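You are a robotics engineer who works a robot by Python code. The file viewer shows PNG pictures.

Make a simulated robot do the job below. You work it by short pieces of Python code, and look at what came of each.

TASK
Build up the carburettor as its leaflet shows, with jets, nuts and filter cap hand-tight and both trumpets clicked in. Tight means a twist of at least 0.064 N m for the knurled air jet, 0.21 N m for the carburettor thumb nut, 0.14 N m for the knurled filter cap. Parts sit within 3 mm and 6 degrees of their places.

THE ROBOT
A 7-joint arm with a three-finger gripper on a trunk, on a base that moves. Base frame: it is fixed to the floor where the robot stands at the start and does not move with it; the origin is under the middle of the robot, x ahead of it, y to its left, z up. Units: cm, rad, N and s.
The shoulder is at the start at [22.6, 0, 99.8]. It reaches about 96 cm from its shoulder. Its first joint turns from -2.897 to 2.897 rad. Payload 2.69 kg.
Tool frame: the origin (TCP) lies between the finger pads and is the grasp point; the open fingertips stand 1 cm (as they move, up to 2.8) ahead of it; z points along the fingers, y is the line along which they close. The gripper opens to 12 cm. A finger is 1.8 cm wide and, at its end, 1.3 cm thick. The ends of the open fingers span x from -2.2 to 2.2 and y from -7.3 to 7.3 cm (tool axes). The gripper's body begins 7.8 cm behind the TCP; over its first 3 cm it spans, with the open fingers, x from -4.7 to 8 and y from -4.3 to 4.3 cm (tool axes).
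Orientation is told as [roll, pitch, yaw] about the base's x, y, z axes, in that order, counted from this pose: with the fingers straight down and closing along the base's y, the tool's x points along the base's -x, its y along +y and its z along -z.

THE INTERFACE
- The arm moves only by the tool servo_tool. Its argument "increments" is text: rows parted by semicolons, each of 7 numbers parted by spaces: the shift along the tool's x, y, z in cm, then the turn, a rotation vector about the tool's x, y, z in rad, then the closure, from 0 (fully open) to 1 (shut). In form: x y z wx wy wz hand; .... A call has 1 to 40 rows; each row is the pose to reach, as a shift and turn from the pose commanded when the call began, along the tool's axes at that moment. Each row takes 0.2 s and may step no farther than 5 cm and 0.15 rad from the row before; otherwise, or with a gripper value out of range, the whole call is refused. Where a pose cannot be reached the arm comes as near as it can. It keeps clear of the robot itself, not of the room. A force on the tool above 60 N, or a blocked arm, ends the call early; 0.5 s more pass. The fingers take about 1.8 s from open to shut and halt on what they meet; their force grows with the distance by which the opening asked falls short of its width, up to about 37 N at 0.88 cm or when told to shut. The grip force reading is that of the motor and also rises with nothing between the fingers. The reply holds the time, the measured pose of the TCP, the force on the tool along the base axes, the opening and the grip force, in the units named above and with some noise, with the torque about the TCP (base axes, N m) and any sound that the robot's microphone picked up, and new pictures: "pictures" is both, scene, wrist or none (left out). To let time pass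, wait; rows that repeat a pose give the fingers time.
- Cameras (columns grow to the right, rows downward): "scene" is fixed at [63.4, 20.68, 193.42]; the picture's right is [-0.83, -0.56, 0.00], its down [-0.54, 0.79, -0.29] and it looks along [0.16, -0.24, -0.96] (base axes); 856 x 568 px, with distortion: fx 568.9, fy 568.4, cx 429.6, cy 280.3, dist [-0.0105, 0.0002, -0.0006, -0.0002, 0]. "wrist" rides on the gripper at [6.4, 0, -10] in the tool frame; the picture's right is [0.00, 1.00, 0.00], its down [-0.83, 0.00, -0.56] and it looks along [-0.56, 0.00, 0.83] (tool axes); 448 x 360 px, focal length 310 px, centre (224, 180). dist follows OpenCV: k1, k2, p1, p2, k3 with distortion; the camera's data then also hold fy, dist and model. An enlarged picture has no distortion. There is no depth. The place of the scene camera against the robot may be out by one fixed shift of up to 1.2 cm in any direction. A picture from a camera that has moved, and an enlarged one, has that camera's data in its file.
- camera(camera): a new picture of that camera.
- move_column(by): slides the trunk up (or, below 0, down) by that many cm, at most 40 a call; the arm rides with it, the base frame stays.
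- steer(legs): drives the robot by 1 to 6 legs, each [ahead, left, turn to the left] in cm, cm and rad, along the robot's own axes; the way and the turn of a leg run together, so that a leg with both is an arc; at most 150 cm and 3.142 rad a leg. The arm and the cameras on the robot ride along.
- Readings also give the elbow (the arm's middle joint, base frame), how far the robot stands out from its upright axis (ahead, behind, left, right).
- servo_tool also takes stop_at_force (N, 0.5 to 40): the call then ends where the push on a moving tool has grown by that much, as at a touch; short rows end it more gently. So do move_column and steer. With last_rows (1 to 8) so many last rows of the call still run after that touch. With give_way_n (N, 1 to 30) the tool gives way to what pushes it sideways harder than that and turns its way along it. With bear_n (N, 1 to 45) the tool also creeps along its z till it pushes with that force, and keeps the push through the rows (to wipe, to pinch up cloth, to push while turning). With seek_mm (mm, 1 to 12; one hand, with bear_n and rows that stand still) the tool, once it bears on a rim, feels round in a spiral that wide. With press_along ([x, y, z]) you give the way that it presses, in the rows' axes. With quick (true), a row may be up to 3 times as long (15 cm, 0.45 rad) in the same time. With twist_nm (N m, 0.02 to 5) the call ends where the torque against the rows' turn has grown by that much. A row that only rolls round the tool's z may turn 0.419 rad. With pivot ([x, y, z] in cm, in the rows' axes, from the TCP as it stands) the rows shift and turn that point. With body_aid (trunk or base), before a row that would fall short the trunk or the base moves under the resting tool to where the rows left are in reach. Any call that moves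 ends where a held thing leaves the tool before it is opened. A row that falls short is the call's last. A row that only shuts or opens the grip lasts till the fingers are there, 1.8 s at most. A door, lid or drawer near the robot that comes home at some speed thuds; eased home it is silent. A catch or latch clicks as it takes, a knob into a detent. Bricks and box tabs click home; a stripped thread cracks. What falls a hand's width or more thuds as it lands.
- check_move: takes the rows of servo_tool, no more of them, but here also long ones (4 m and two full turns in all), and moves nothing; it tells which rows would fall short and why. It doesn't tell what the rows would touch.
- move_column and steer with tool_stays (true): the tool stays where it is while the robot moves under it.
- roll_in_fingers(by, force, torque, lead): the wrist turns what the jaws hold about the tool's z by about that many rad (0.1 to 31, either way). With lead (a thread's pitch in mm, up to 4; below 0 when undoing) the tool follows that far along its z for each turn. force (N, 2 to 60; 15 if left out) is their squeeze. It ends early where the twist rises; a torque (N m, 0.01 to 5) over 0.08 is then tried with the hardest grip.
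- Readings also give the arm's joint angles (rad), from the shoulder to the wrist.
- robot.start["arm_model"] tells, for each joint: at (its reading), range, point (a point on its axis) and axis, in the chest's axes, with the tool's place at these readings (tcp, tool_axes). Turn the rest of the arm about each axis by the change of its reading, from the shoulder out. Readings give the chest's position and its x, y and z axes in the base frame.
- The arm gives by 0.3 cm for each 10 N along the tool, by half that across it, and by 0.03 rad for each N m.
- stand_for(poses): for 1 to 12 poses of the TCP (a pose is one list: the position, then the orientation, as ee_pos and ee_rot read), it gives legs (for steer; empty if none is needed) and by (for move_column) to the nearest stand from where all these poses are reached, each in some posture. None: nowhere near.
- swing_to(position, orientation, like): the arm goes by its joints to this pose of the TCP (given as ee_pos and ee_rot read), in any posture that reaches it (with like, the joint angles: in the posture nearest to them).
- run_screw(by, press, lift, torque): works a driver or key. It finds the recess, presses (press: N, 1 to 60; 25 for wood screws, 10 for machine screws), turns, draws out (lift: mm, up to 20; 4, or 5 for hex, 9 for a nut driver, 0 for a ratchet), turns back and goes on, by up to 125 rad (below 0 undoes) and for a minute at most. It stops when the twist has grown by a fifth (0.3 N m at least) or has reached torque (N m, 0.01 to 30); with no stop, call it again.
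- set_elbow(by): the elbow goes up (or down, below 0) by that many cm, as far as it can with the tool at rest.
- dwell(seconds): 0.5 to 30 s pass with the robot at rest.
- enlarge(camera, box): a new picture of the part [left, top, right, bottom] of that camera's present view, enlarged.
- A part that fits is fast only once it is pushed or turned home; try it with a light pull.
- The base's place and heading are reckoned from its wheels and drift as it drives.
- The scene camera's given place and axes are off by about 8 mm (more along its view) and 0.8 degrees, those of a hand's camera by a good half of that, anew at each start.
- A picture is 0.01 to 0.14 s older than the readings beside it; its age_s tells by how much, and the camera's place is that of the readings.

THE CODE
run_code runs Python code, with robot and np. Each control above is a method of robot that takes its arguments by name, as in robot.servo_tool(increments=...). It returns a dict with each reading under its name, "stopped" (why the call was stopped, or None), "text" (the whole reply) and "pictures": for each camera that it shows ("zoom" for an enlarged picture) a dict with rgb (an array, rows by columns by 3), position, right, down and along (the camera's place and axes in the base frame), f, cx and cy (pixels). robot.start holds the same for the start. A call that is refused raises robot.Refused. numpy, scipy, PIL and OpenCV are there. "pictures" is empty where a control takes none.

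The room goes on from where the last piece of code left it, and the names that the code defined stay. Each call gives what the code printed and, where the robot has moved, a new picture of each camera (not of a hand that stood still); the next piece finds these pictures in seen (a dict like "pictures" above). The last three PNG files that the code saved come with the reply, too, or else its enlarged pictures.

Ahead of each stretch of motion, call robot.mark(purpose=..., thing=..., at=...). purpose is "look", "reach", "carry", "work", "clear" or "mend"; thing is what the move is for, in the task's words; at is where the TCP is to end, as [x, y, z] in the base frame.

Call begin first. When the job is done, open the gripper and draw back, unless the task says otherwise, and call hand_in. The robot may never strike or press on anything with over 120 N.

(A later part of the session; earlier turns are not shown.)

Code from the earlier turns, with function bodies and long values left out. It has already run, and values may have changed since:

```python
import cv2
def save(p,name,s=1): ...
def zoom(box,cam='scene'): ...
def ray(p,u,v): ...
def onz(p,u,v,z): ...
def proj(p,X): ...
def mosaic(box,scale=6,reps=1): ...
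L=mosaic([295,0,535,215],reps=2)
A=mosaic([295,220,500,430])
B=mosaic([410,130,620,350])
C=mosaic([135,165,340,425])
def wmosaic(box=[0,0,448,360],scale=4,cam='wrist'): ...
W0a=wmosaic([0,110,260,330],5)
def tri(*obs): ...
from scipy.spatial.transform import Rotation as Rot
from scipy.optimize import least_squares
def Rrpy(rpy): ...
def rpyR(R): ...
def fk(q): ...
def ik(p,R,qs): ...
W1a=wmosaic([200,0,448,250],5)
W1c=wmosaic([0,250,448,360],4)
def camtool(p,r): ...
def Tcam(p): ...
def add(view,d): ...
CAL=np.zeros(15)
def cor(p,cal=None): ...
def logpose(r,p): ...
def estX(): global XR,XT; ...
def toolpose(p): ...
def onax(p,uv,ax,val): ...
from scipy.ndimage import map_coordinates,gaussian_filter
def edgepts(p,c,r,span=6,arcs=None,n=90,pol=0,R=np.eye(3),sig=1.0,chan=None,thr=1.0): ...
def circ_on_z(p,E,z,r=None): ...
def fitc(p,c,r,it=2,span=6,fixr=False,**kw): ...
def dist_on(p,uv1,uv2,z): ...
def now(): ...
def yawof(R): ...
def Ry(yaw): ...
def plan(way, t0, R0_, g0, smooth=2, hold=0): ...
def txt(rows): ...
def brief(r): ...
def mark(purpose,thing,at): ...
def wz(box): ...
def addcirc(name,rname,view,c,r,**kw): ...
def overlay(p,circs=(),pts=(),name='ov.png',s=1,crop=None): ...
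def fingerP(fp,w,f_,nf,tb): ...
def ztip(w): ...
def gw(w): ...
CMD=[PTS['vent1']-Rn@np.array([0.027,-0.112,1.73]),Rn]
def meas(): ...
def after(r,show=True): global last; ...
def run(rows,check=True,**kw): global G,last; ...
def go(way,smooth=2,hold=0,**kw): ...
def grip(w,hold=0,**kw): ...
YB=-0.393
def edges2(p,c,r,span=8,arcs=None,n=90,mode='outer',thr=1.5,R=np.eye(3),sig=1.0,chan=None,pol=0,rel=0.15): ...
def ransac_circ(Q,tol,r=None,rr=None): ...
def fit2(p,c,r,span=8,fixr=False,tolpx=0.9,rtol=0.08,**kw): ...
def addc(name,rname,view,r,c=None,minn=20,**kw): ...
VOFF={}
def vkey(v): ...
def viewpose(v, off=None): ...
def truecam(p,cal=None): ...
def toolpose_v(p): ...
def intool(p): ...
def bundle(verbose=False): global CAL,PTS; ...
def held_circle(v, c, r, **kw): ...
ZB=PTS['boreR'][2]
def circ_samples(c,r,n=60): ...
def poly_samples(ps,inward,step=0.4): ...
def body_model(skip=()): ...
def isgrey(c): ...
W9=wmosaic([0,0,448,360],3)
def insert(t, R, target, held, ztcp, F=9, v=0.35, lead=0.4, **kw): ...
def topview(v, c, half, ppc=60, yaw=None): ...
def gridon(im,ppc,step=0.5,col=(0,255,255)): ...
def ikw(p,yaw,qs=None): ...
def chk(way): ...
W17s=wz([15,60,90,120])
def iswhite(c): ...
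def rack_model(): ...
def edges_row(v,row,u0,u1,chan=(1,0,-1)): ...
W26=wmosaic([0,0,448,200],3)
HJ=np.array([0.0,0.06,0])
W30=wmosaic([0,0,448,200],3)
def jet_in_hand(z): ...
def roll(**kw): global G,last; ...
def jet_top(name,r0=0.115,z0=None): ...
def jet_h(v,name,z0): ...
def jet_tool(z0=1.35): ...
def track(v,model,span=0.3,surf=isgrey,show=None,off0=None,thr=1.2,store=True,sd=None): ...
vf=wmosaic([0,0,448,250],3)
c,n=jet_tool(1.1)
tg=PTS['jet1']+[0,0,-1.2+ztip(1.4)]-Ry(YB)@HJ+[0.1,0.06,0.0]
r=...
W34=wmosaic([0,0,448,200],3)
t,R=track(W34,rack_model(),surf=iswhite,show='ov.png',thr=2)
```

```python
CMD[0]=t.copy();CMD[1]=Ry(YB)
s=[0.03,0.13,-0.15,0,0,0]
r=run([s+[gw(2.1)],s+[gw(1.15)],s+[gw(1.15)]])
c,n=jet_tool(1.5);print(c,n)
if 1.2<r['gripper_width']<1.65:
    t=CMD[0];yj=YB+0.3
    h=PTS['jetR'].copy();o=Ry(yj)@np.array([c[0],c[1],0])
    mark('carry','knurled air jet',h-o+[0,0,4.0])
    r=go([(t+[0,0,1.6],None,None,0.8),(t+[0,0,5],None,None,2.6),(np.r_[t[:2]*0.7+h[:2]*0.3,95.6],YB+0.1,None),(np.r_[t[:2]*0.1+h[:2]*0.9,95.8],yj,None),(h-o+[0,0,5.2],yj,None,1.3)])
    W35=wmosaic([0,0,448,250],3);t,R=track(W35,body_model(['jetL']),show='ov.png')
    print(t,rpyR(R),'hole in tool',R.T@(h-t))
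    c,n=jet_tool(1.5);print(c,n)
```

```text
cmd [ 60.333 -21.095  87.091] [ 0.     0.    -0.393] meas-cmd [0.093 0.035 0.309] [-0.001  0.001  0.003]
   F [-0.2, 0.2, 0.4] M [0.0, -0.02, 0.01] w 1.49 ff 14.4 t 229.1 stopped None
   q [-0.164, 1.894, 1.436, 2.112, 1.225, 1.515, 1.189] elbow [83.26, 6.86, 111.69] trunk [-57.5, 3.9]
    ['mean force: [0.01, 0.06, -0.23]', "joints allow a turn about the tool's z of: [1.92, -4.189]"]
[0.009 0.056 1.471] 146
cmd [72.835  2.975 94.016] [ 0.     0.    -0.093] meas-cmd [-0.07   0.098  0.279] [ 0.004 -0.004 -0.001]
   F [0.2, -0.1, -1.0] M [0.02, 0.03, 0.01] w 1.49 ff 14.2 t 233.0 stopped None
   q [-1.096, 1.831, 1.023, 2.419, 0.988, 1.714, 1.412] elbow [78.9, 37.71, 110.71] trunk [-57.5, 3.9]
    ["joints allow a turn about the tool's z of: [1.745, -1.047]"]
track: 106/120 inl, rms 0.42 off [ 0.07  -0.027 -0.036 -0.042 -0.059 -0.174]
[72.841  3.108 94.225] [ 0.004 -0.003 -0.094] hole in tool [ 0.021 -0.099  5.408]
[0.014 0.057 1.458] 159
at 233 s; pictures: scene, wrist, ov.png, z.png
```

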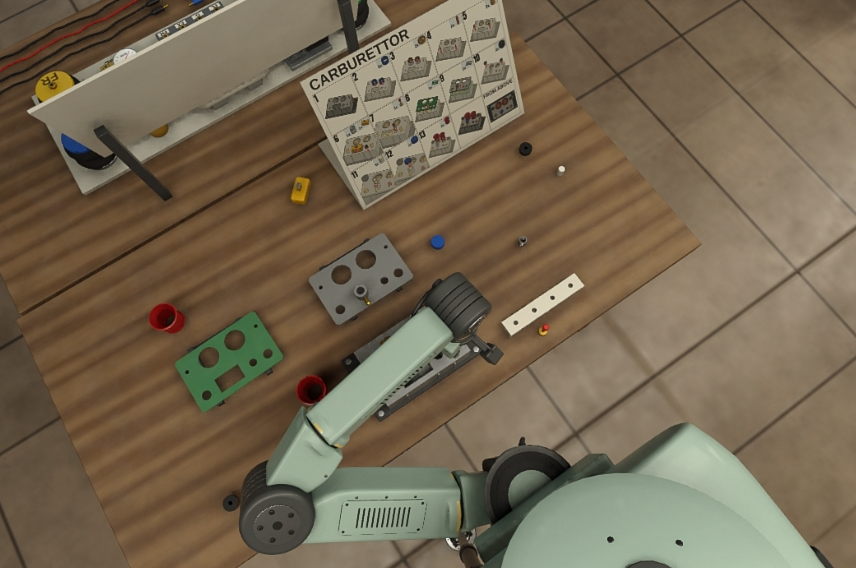

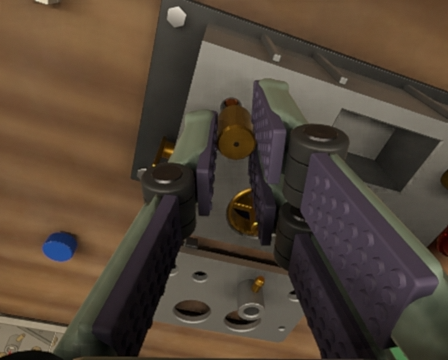

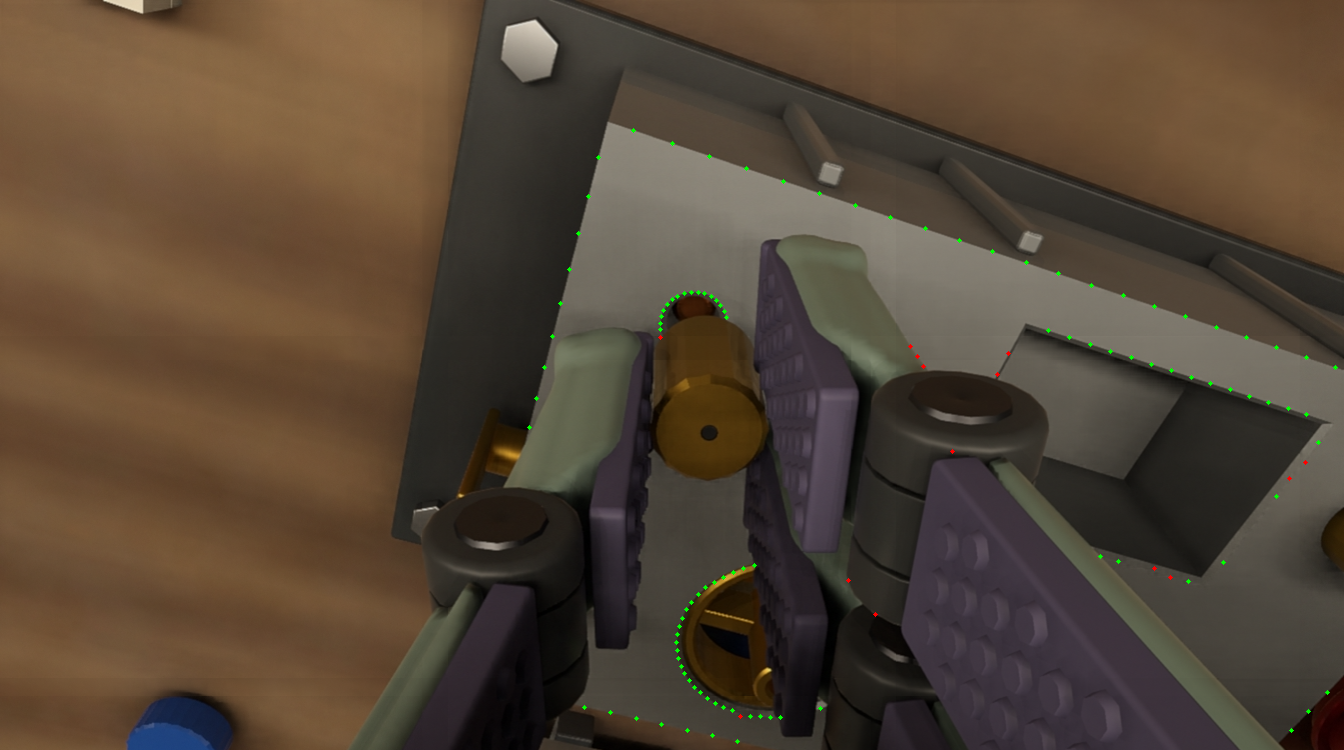

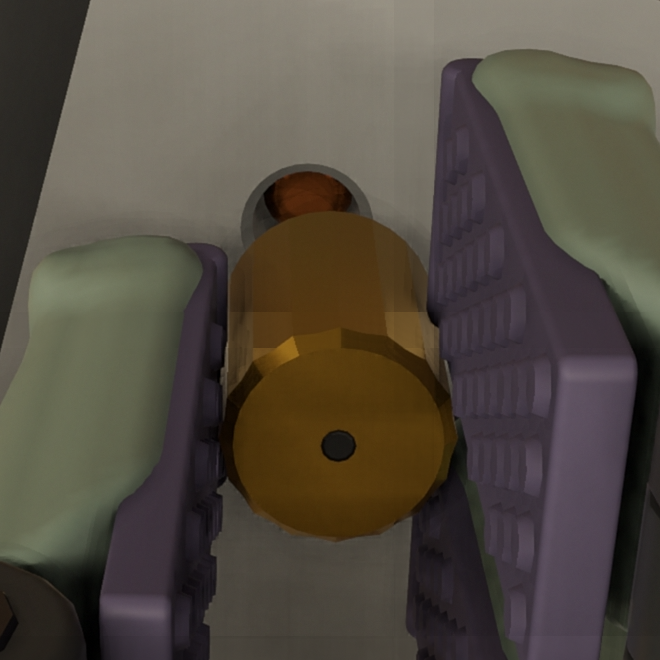

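```python
r=insert(t,R,h,[0.012,0.055,4.3],ZB+3.55,F=4,v=0.22,lead=0.45)
W36=wmosaic([0,0,448,250],3);t,R=track(W36,body_model(['jetL','jetR']))
c,n=jet_tool(1.46);d=(t+R@c)-h;print(t,R.T@(h-t),c,'top',d)
if d[2]<2.6 and np.hypot(*d[:2])<0.08:
    mark('work','knurled air jet',t-[0,0,0.3])
    r=roll(by=22,force=15,torque=0.09,lead=1.0)
    vf=wmosaic([0,0,448,250],3);t,R=track(vf,body_model(['jetL','jetR']));c,n=jet_tool(1.3);print(c,n,'top above body',(t+R@c)-h)
```

```text
cmd [72.681  2.959 92.85 ] [ 0.004 -0.004 -0.094] meas-cmd [0. 0. 0.] [0. 0. 0.]
   F [0.2, -0.4, 0.5] M [0.03, 0.0, -0.02] w 1.49 ff 14.0 t 235.4 stopped stopped in row 10: the force on the tool changed by as much as was asked; the commanded pose now lies on the row's line, as far along as the tool got
   q [-1.091, 1.815, 1.059, 2.442, 1.023, 1.695, 1.403] elbow [79.07, 38.19, 110.17] trunk [-57.5, 3.8]
    ["joints allow a turn about the tool's z of: [1.745, -1.222]", "stopped in row 10: the force on the tool changed by as much as was asked; the commanded pose now lies on the row's line, as far along as the tool got"]
track: 61/69 inl, rms 0.40 off [ 0.103  0.001 -0.087  0.004 -0.027 -0.196]
[72.835  2.968 92.803] [0.022 0.044 3.987] [-0.003  0.056  1.491] top [ 0.017 -0.002  2.496]
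cmd [72.715  2.937 92.606] [ 0.     0.    -1.491] meas-cmd [0. 0. 0.] [-0.004 -0.014 -0.   ]
   F [0.4, 0.7, -0.1] M [-0.01, 0.02, 0.0] w 2.22 ff 0.0 t 294.8 stopped None
   q [-0.906, 1.484, 0.948, 2.454, 1.121, 2.007, 2.625] elbow [83.34, 33.17, 98.67] trunk [-57.5, 3.8]
    ['mean force: [-0.46, -0.09, -0.4]', 'fingers rolled: 12.915', 'strokes: 8']
track: 89/99 inl, rms 0.41 off [ 0.081  0.133 -0.082  0.015  0.01   0.122]
[0.007 0.041 1.384] 141 top above body [ 0.009 -0.012  2.28 ]
at 295 s; pictures: scene, wrist, z.png
```

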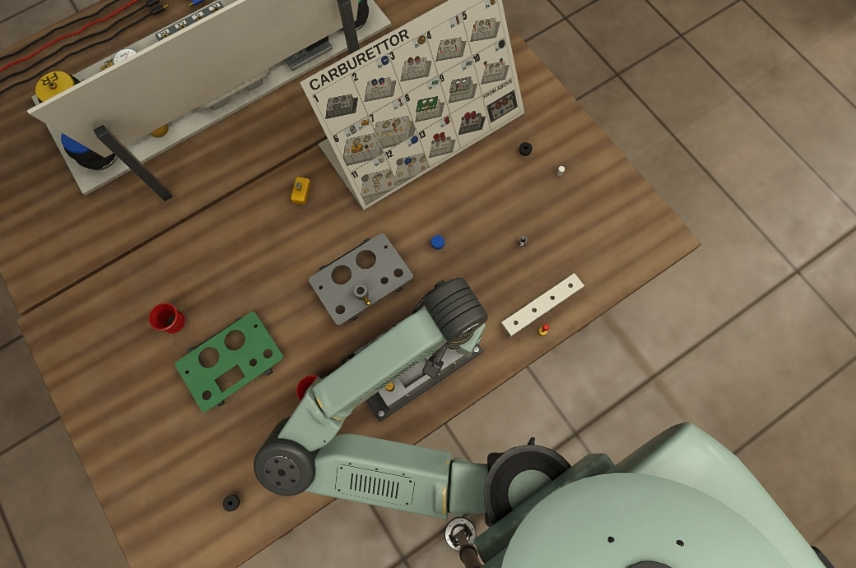

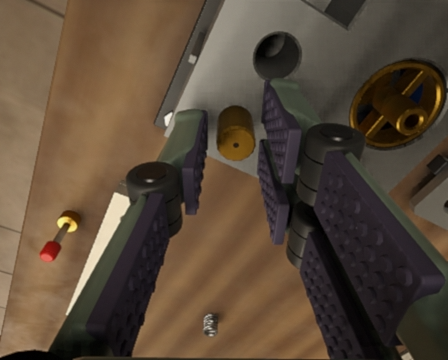

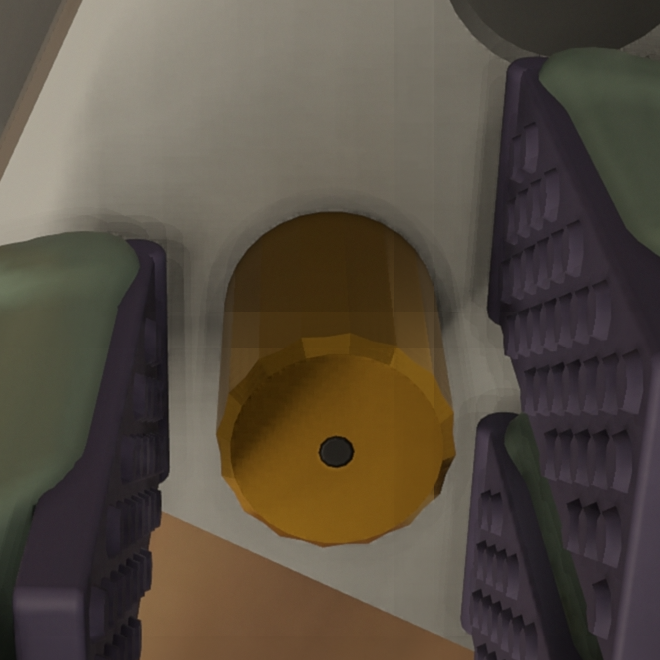

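```python
r=roll(by=10,force=15,torque=0.09,lead=1.0)
vf=wmosaic([0,0,448,250],3);t,R=track(vf,body_model(['jetL','jetR']));c,n=jet_tool(1.3);print(c,n,'top above body',(t+R@c)-h)
W37=wmosaic([20,190,110,280],6);save(W37,'pl.png',1.5)
```

```text
cmd [72.799  2.929 92.272] [ 0.     0.    -1.118] meas-cmd [0. 0. 0.] [-0.015 -0.005  0.   ]
   F [-0.2, 0.5, -0.2] M [0.01, -0.01, 0.04] w 2.22 ff 0.0 t 335.1 stopped the twist at the wrist rose to the torque asked for
   q [-0.923, 1.499, 0.967, 2.454, 1.119, 1.983, 2.267] elbow [83.2, 33.8, 99.22] trunk [-57.8, 3.6]
    ['mean force: [0.01, 0.01, -0.26]', 'fingers rolled: 5.603', 'strokes: 6', 'stopped: the twist at the wrist rose to the torque asked for']
track: 82/90 inl, rms 0.55 off [-0.043  0.097 -0.075 -0.031  0.037  0.242]
[-0.027  0.037  1.203] 119 top above body [0.017 0.02  2.219]
at 335 s; pictures: scene, wrist, z.png, pl.png
```

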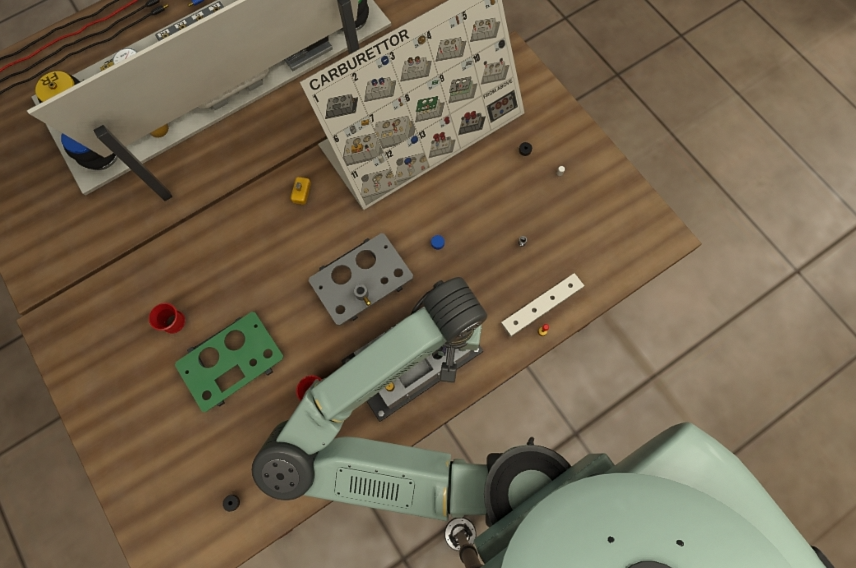

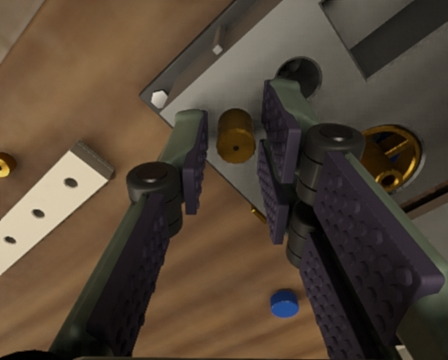

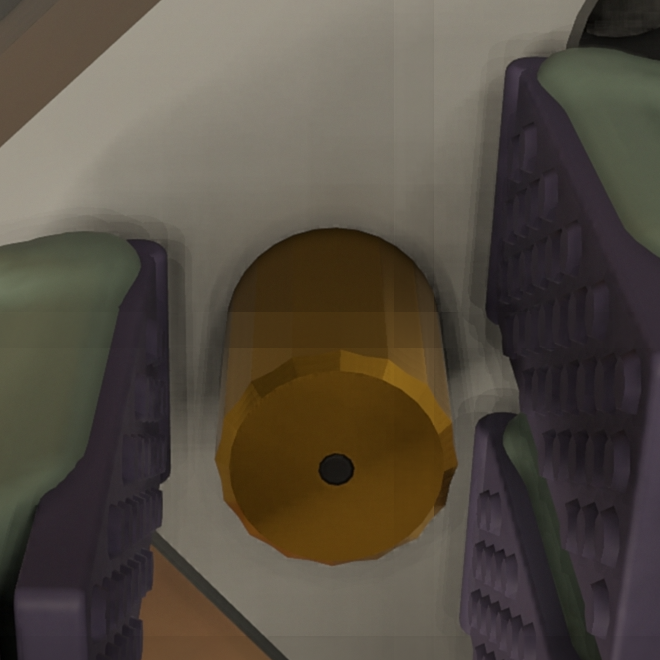

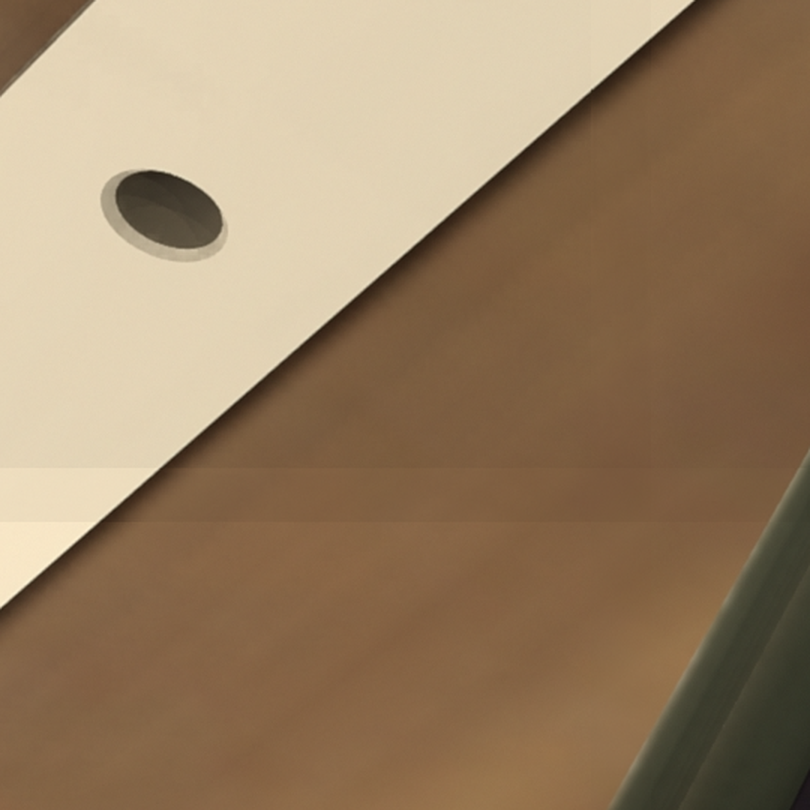

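```python
CMD[0]=t.copy();CMD[1]=R.copy()
PTS['plung']=np.array([60.18,-10.24,86.147])
ims=[np.hstack([gridon(topview(cor(v),np.r_[PTS['spring'][:2],z],1.3,130),130,0.2) for v,z in((B,83.45),(W0a,83.45),(W17s,83.45),(W17s,81.8))]),
np.hstack([gridon(topview(cor(v),np.r_[PTS['plung'][:2],z],1.3,130),130,0.2) for v,z in((B,86.15),(W30,86.15),(W30,82.6),(W26,86.15))]),
np.hstack([gridon(topview(cor(v),np.r_[PTS['pump'][:2],z],1.3,130),130,0.2) for v,z in((A,ZB),(A,ZB-3.2),(W1a,ZB-3.2),(W1a,ZB-3.6))])]
save(np.vstack(ims),'tv.png')
```

```text
at 335 s; pictures: tv.png
```

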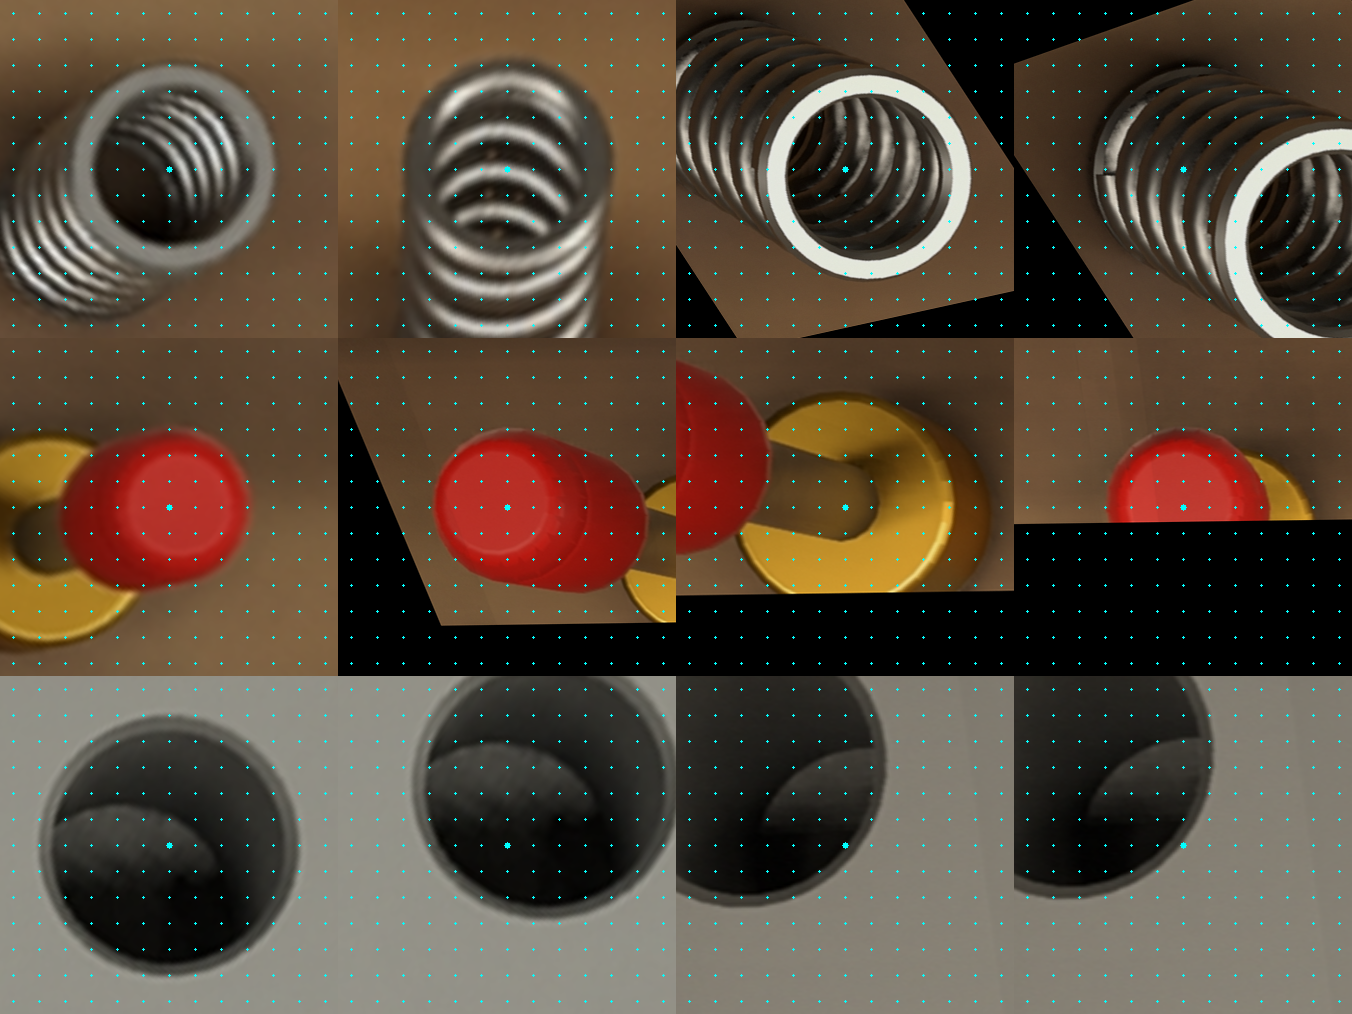

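```python
yk=YB
tg=np.r_[PTS['spring'][:2],83.5-0.68+ztip(1.5)]-Ry(yk)@HJ+[0.05,0.05,0.05]
mark('reach','pump spring',tg)
t=CMD[0]
r=go([(t+[0,0,3.3],Ry(yawof(CMD[1])),None,1.8),(np.r_[t[:2]*0.6+tg[:2]*0.4,95.0],YB-0.1,gw(3.0)),(tg+[0,0,4],yk,gw(3.0),3.5),(tg,None,None,1.3)])
W38=wmosaic([180,70,290,180],6);p=intool(W38);save(W38,'z.png')
t,R=toolpose_v(W38);print(R.T@(PTS['spring']-t))
save(np.hstack([gridon(topview(p,[0,0,z],1.3,150,yaw=0),150,.2) for z in(2.05,3.75)]),'tv.png')
```

```text
cmd [ 73.261 -24.281  85.591] [ 0.     0.    -0.393] meas-cmd [ 0.112 -0.086  0.02 ] [0.001 0.005 0.005]
   F [0.6, -0.2, -0.5] M [-0.02, 0.0, -0.01] w 2.91 ff 0.0 t 339.1 stopped None
   q [-0.258, 1.864, 1.552, 1.855, 1.279, 1.508, 1.557] elbow [84.33, 10.0, 110.55] trunk [-57.8, 3.6]
    ["joints allow a turn about the tool's z of: [1.396, -4.538]"]
[0.082 0.01  2.176]
at 339 s; pictures: scene, wrist, z.png, tv.png
```

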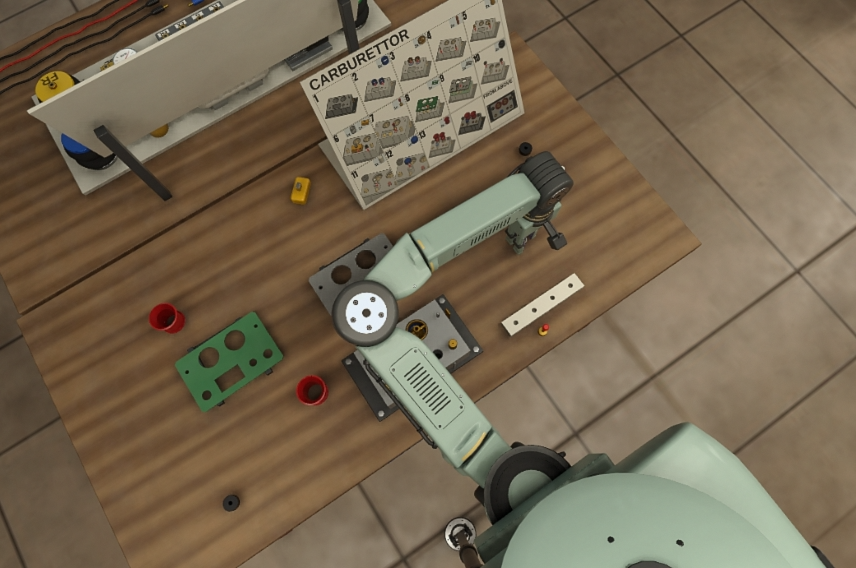

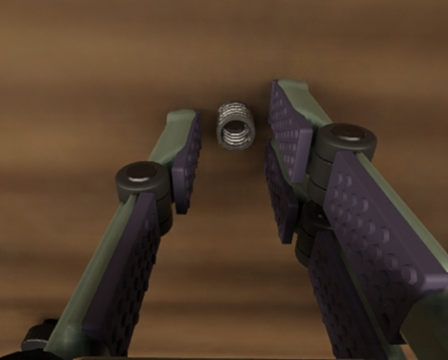

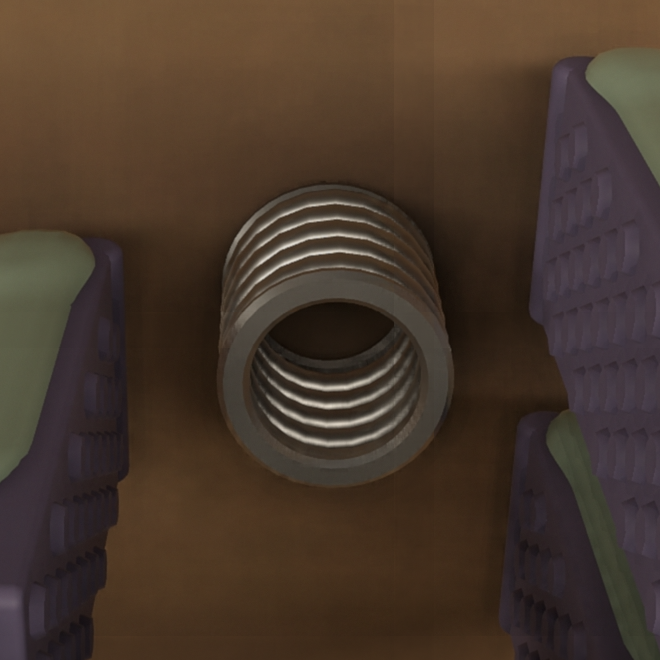

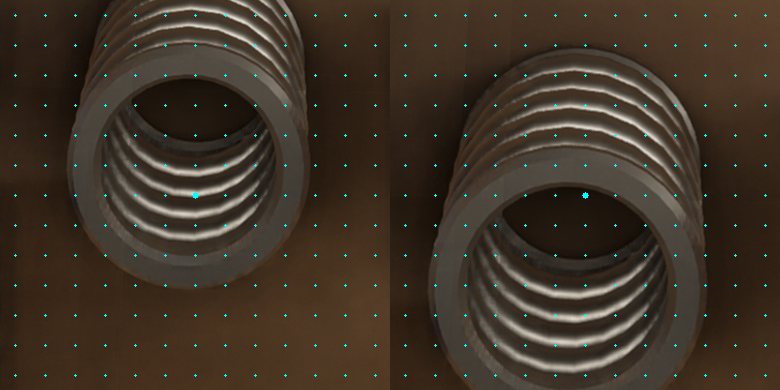

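```python
s=[0.16,0.0,0.0,0,0,0]
r=run([s+[gw(2.2)],s+[gw(1.3)],s+[gw(1.3)]])
W39=wmosaic([180,70,290,180],6);p=intool(W39);save(W39,'z.png')
save(np.hstack([gridon(topview(p,[0,0,z],1.3,150,yaw=0),150,.2) for z in(2.05,3.75)]),'tv.png')
```

```text
cmd [ 73.114 -24.22   85.591] [ 0.     0.    -0.393] meas-cmd [ 0.065 -0.101  0.057] [0.001 0.004 0.004]
   F [0.5, -0.1, -0.5] M [0.01, -0.02, -0.01] w 1.49 ff 9.6 t 340.0 stopped None
   q [-0.258, 1.864, 1.552, 1.861, 1.279, 1.506, 1.552] elbow [84.33, 10.0, 110.55] trunk [-57.8, 3.6]
    ['mean force: [-0.31, -0.33, 0.15]', "joints allow a turn about the tool's z of: [1.396, -4.538]"]
at 340 s; pictures: scene, wrist, z.png, tv.png
```

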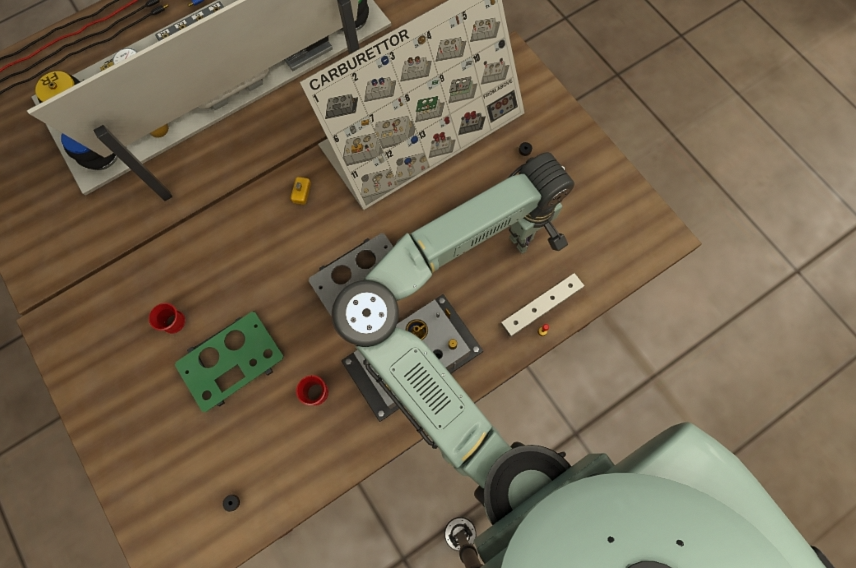

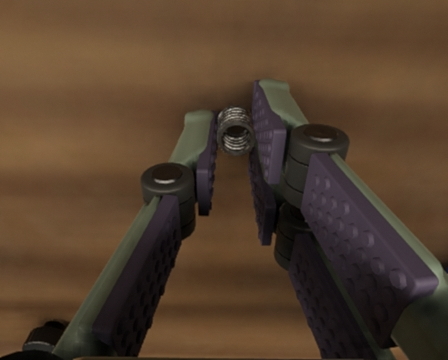

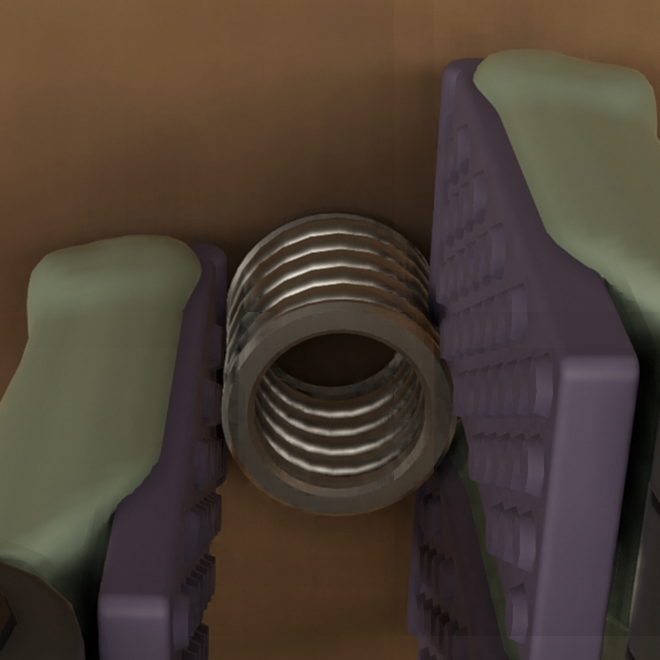

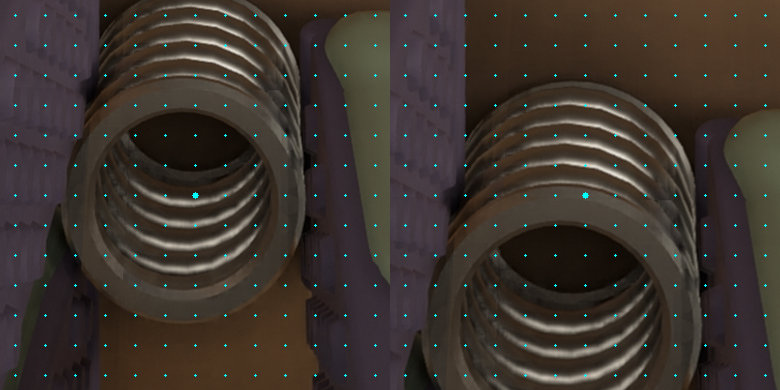

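```python
t=CMD[0];yp=YB+0.85
h=PTS['pump'].copy();o=Ry(yp)@np.array([0,0.07,0])
mark('carry','pump spring',h-o+[0,0,3.0])
r=go([(t+[0,0,4.5],None,None,2.5),(np.r_[t[:2]*0.7+h[:2]*0.3,96.0],YB+0.3,None),(np.r_[t[:2]*0.03+h[:2]*0.97,96.4],yp,None),(h-o+[0,0,6.0],yp,None,1.5),(h-o+[0,0,4.4],yp,None,1.0)])
W40=wmosaic([0,0,448,250],3);t,R=track(W40,body_model(['jetL','jetR']),show='ov.png')
print(t,rpyR(R),'hole in tool',R.T@(h-t))
W40z=wmosaic([180,70,290,180],6);save(W40z,'z.png')
```

```text
cmd [74.271  5.866 93.218] [0.    0.    0.457] meas-cmd [-0.156 -0.175  0.111] [ 0.004  0.001 -0.   ]
   F [-0.3, 0.3, -0.5] M [-0.01, 0.01, 0.04] w 1.49 ff 8.9 t 343.9 stopped None
   q [-1.239, 1.859, 1.065, 2.442, 0.995, 1.655, 0.998] elbow [75.34, 41.51, 111.77] trunk [-57.8, 3.6]
    ["joints allow a turn about the tool's z of: [2.094, -0.698]"]
track: 100/120 inl, rms 0.40 off [ 0.113  0.051 -0.096 -0.084 -0.056  0.186]
[74.233  5.794 93.262] [0.004 0.002 0.457] hole in tool [-0.073  0.1    4.444]
at 344 s; pictures: scene, wrist, ov.png, z.png
```

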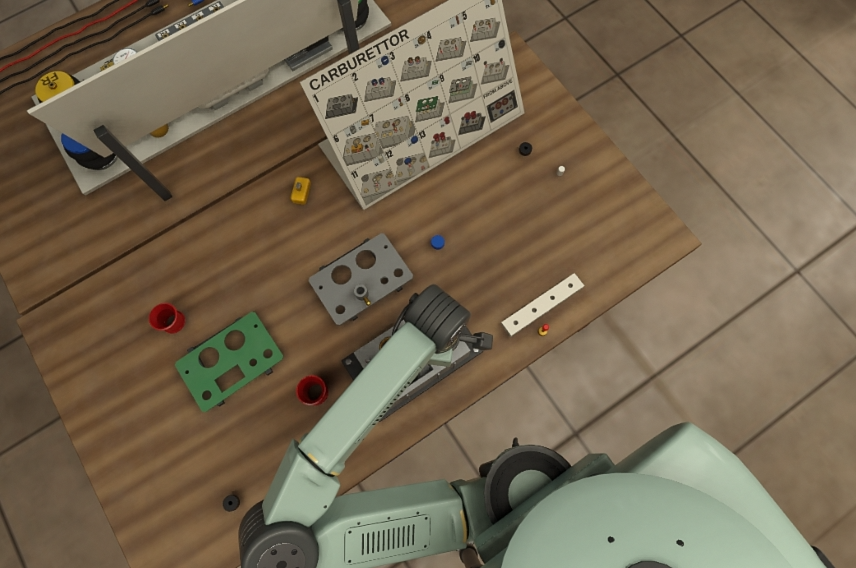

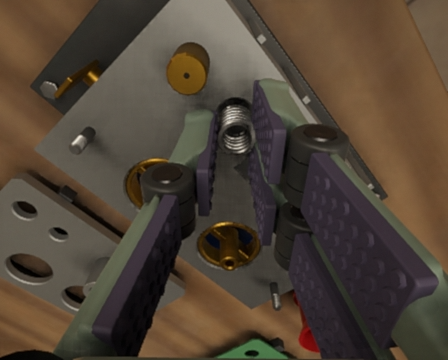

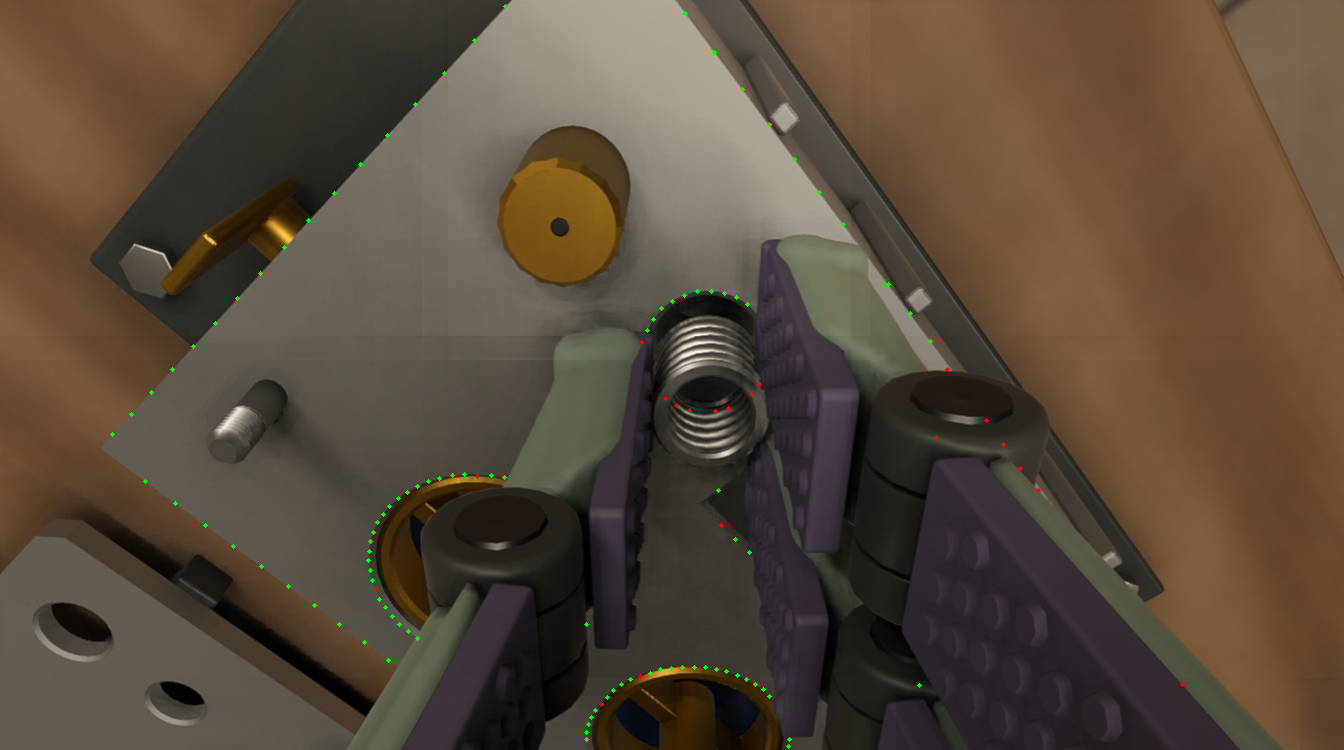

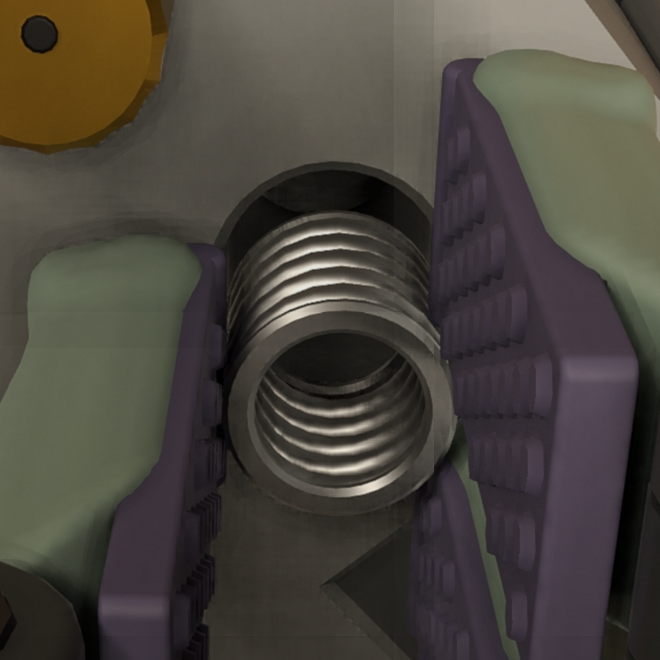

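```python
r=insert(t,R,h,[0.0,0.07,3.6],ZB+2.74+0.2,F=3,v=0.25,lead=0.35)
W41=wmosaic([0,0,448,250],3);t,R=track(W41,body_model(['jetL','jetR']));ht=R.T@(h-t);print(t,ht)
if ht[2]<3.15:
    CMD[0]=t.copy();CMD[1]=Ry(yp)
    mark('clear','pump spring',CMD[0]+[0,0,0.3])
    r=run([[0,0,0,0,0,0,gw(2.0)],[0,0,-0.15,0,0,0,gw(2.4)]])
    W41=wmosaic([0,0,448,250],3);t,R=track(W41,body_model(['jetL','jetR']))
W41z=wmosaic([180,70,290,180],6);save(W41z,'z.png',1.5)
```

```text
cmd [74.283  5.855 91.757] [0.    0.    0.457] meas-cmd [-0.098 -0.018  0.045] [0.004 0.003 0.001]
   F [0.0, -0.1, 0.3] M [0.01, -0.02, -0.02] w 1.49 ff 9.2 t 345.8 stopped None
   q [-1.243, 1.841, 1.103, 2.466, 1.035, 1.635, 0.995] elbow [75.58, 41.73, 111.07] trunk [-57.8, 3.6]
    ["joints allow a turn about the tool's z of: [2.094, -0.698]"]
track: 86/100 inl, rms 0.45 off [ 0.198  0.017 -0.124  0.012 -0.099 -0.109]
[74.298  5.881 91.73 ] [0.02  0.058 2.912]
cmd [74.298  5.881 91.88 ] [0.    0.    0.457] meas-cmd [-0.067 -0.117  0.09 ] [0.003 0.001 0.   ]
   F [-0.2, -0.1, -0.2] M [0.01, -0.02, 0.01] w 2.31 ff 0.1 t 346.7 stopped None
   q [-1.243, 1.841, 1.1, 2.464, 1.031, 1.637, 0.995] elbow [75.56, 41.74, 111.36] trunk [-57.8, 3.6]
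    ["joints allow a turn about the tool's z of: [2.094, -0.698]"]
track: 102/116 inl, rms 0.43 off [ 0.048  0.093 -0.126 -0.095 -0.08   0.085]
at 347 s; pictures: scene, wrist, z.png
```

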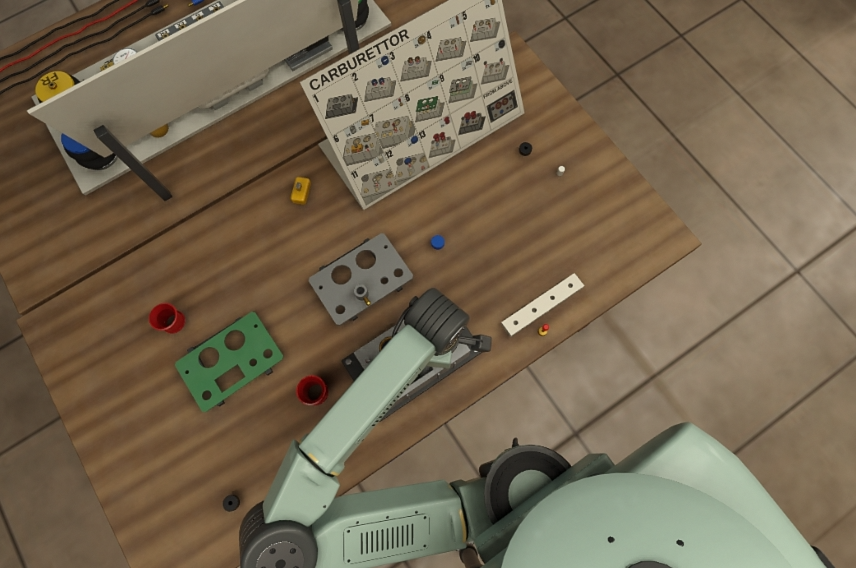

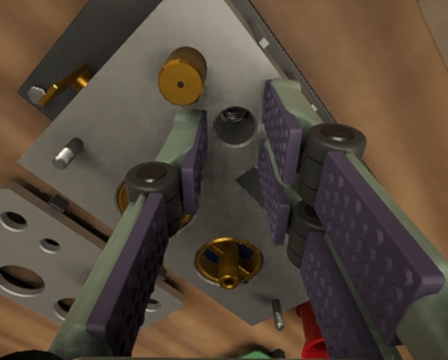

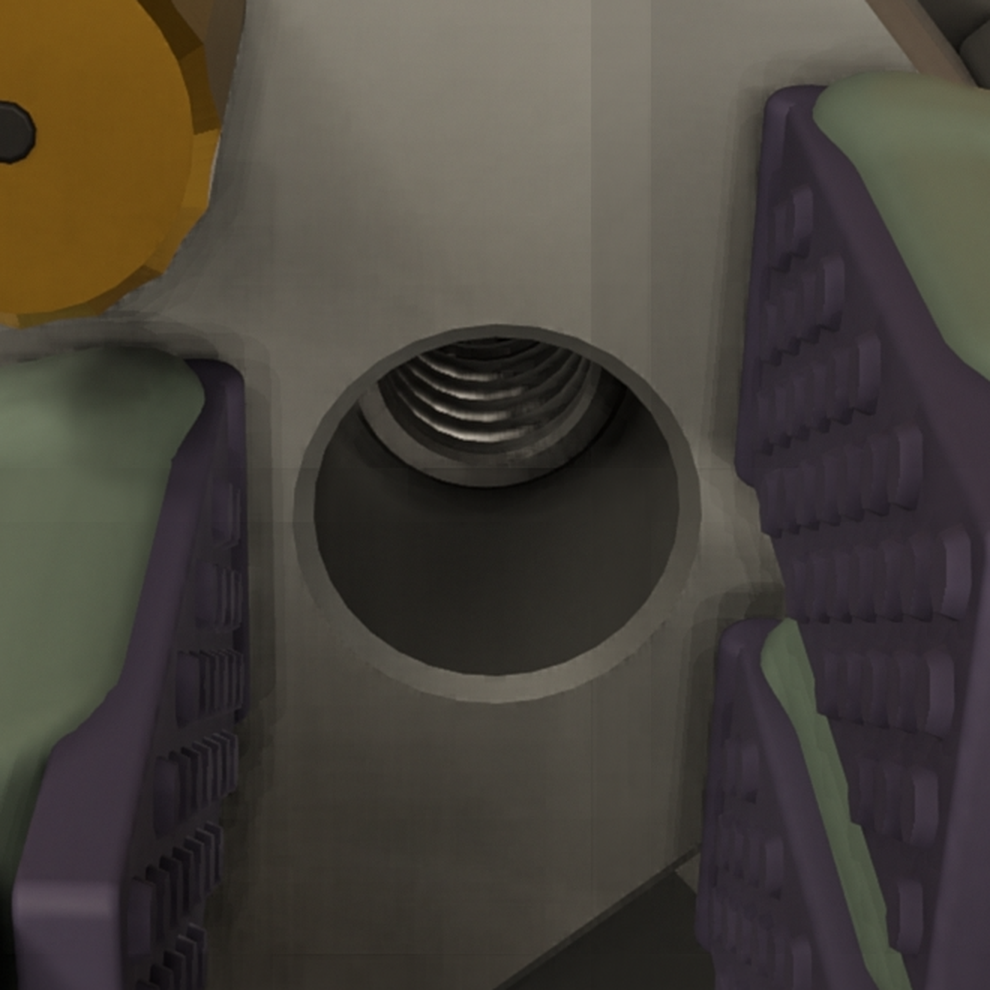

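```python
CMD[0]=t.copy()
F_=mosaic([270,160,330,220]);F_['id']='scene'
f0=PTS['float']
# float's long direction, first guess from the scene picture
a=onz(cor(C),964,78,83.8);b=onz(cor(C),935,200,83.8);fa=np.arctan2(*(a-b)[1::-1]);print('long axis yaw',fa,fa-YB)
ims=[np.hstack([gridon(topview(cor(v),np.r_[f0[:2],z],3.4,70,yaw=fa),70,0.5) for v,z in((F_,85.49),(F_,84.0),(F_,81.8))]),
np.hstack([gridon(topview(cor(v),np.r_[f0[:2],z],3.4,70,yaw=fa),70,0.5) for v,z in((W1c,85.49),(W1c,84.0),(W9,84.0))])]
save(np.vstack(ims),'tv.png')
fc=np.array([PTS[k] for k in('fc_nr','fc_nl','fc_fl','fc_fr')]);FC=fc.mean(0);print(FC,np.linalg.norm(fc-np.roll(fc,1,0),axis=1))
for d in(3.6,3.8,4.0,4.2): print(d,Ry(YB).T@(onz(cor(W1a),881,318,ZB-d)-FC))
```

```text
long axis yaw -1.1254253116941941 -0.7324253116941941
[76.225 10.757 88.818] [3.784 6.182 3.799 6.203]
3.6 [-1.702  2.84   3.601]
3.8 [-1.748  2.935  3.801]
4.0 [-1.793  3.03   4.001]
4.2 [-1.839  3.124  4.201]
at 347 s; pictures: tv.png
```

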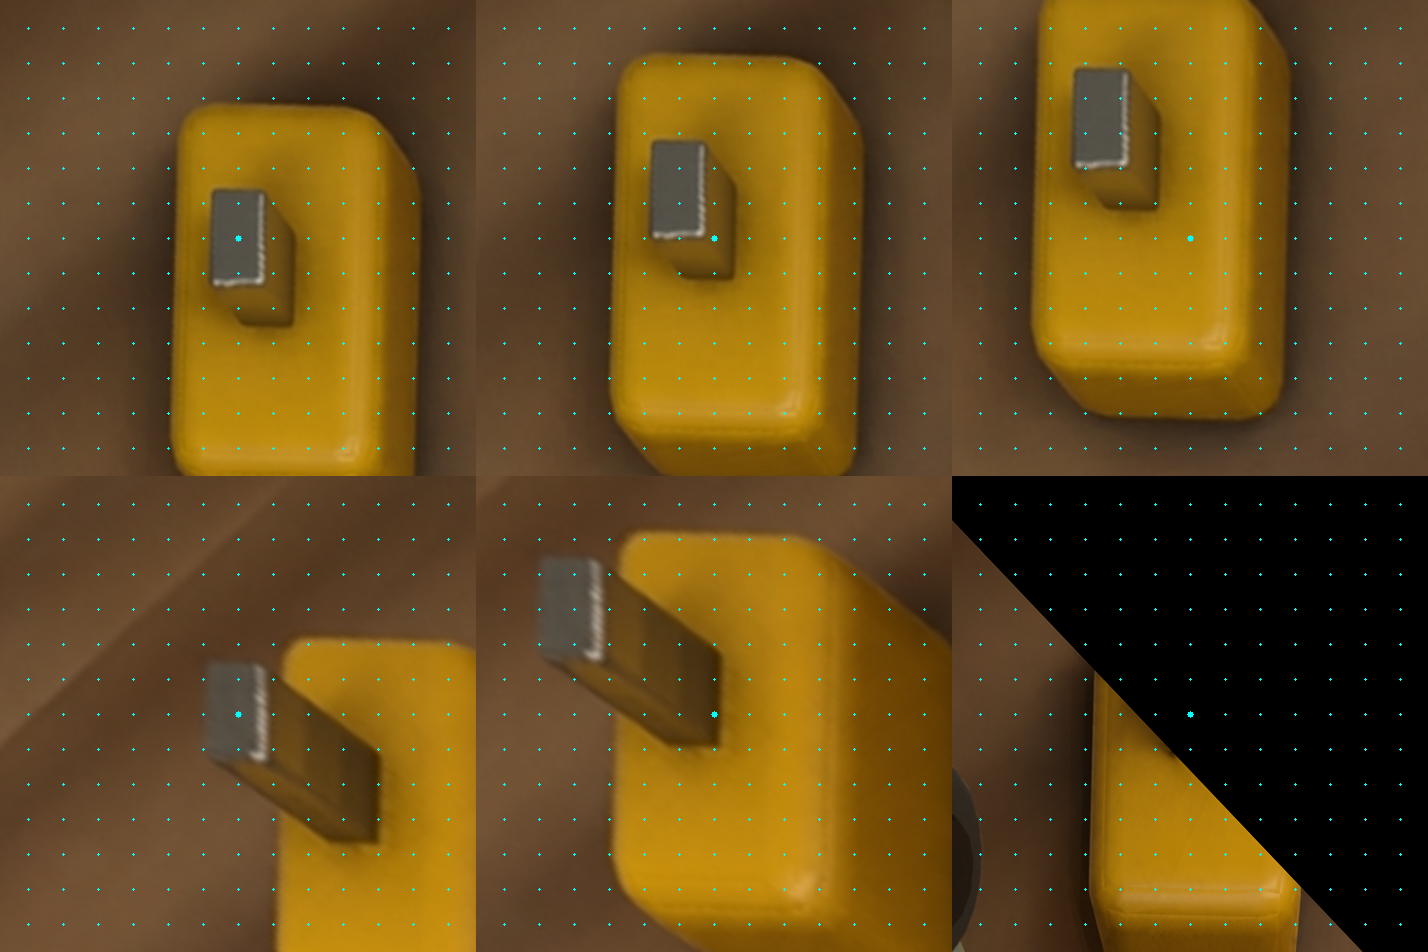

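```python
UB=np.array([np.cos(YB),np.sin(YB),0]);VB=np.array([-np.sin(YB),np.cos(YB),0])
uvz=lambda X:np.array([X@UB,X@VB,X[2]])
bl=onz(cor(L),412,1259,81.8);br=onz(cor(L),1377,678,81.8);print('leaflet foot',uvz(bl),uvz(br))
e=(bl-br)/np.linalg.norm(bl-br)
o,d=ray(cor(L),28,490);tl=o+d*((bl-o)@e)/(d@e);print('top left',uvz(tl))
print('back foot',uvz(onz(cor(L),137,862,81.8)),'float',uvz(PTS['float']))
yf=-1.145+np.pi/2
tg=PTS['float']+[0,0,-0.7+ztip(1.4)]-Ry(yf)@np.array([0.65,0.02,0])
print(ikw(tg,yf),chk([(CMD[0]+[0,0,4],yp),(tg+[0,0,7],yf),(tg,yf)]))
Gp=mosaic([400,270,510,380]);save(Gp,'g.png',1.4)
```

```text
leaflet foot [101.747  29.007  81.8  ] [101.591 -13.287  81.8  ]
top left [116.69   28.952 108.353]
back foot [121.036  29.025  81.8  ] float [112.555  37.94   85.485]
(array([-0.122,  1.752,  1.848,  0.196,  1.266,  1.672,  2.265]), np.float64(1.19)) would fall short: row 2, 3 (row 2: the arm is stretched; short by 3.0 cm and 0.0 rad; no clear posture reaches the last pose from here; it does with the base 10.0 cm ahead and 0.0 to the left; it does with the tool turned by [-0.471, -0.227, 0.0] rad about the base axes; with body_aid the robot looks for a place from which the rows are in reach)
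at 347 s; pictures: scene, wrist, g.png
```

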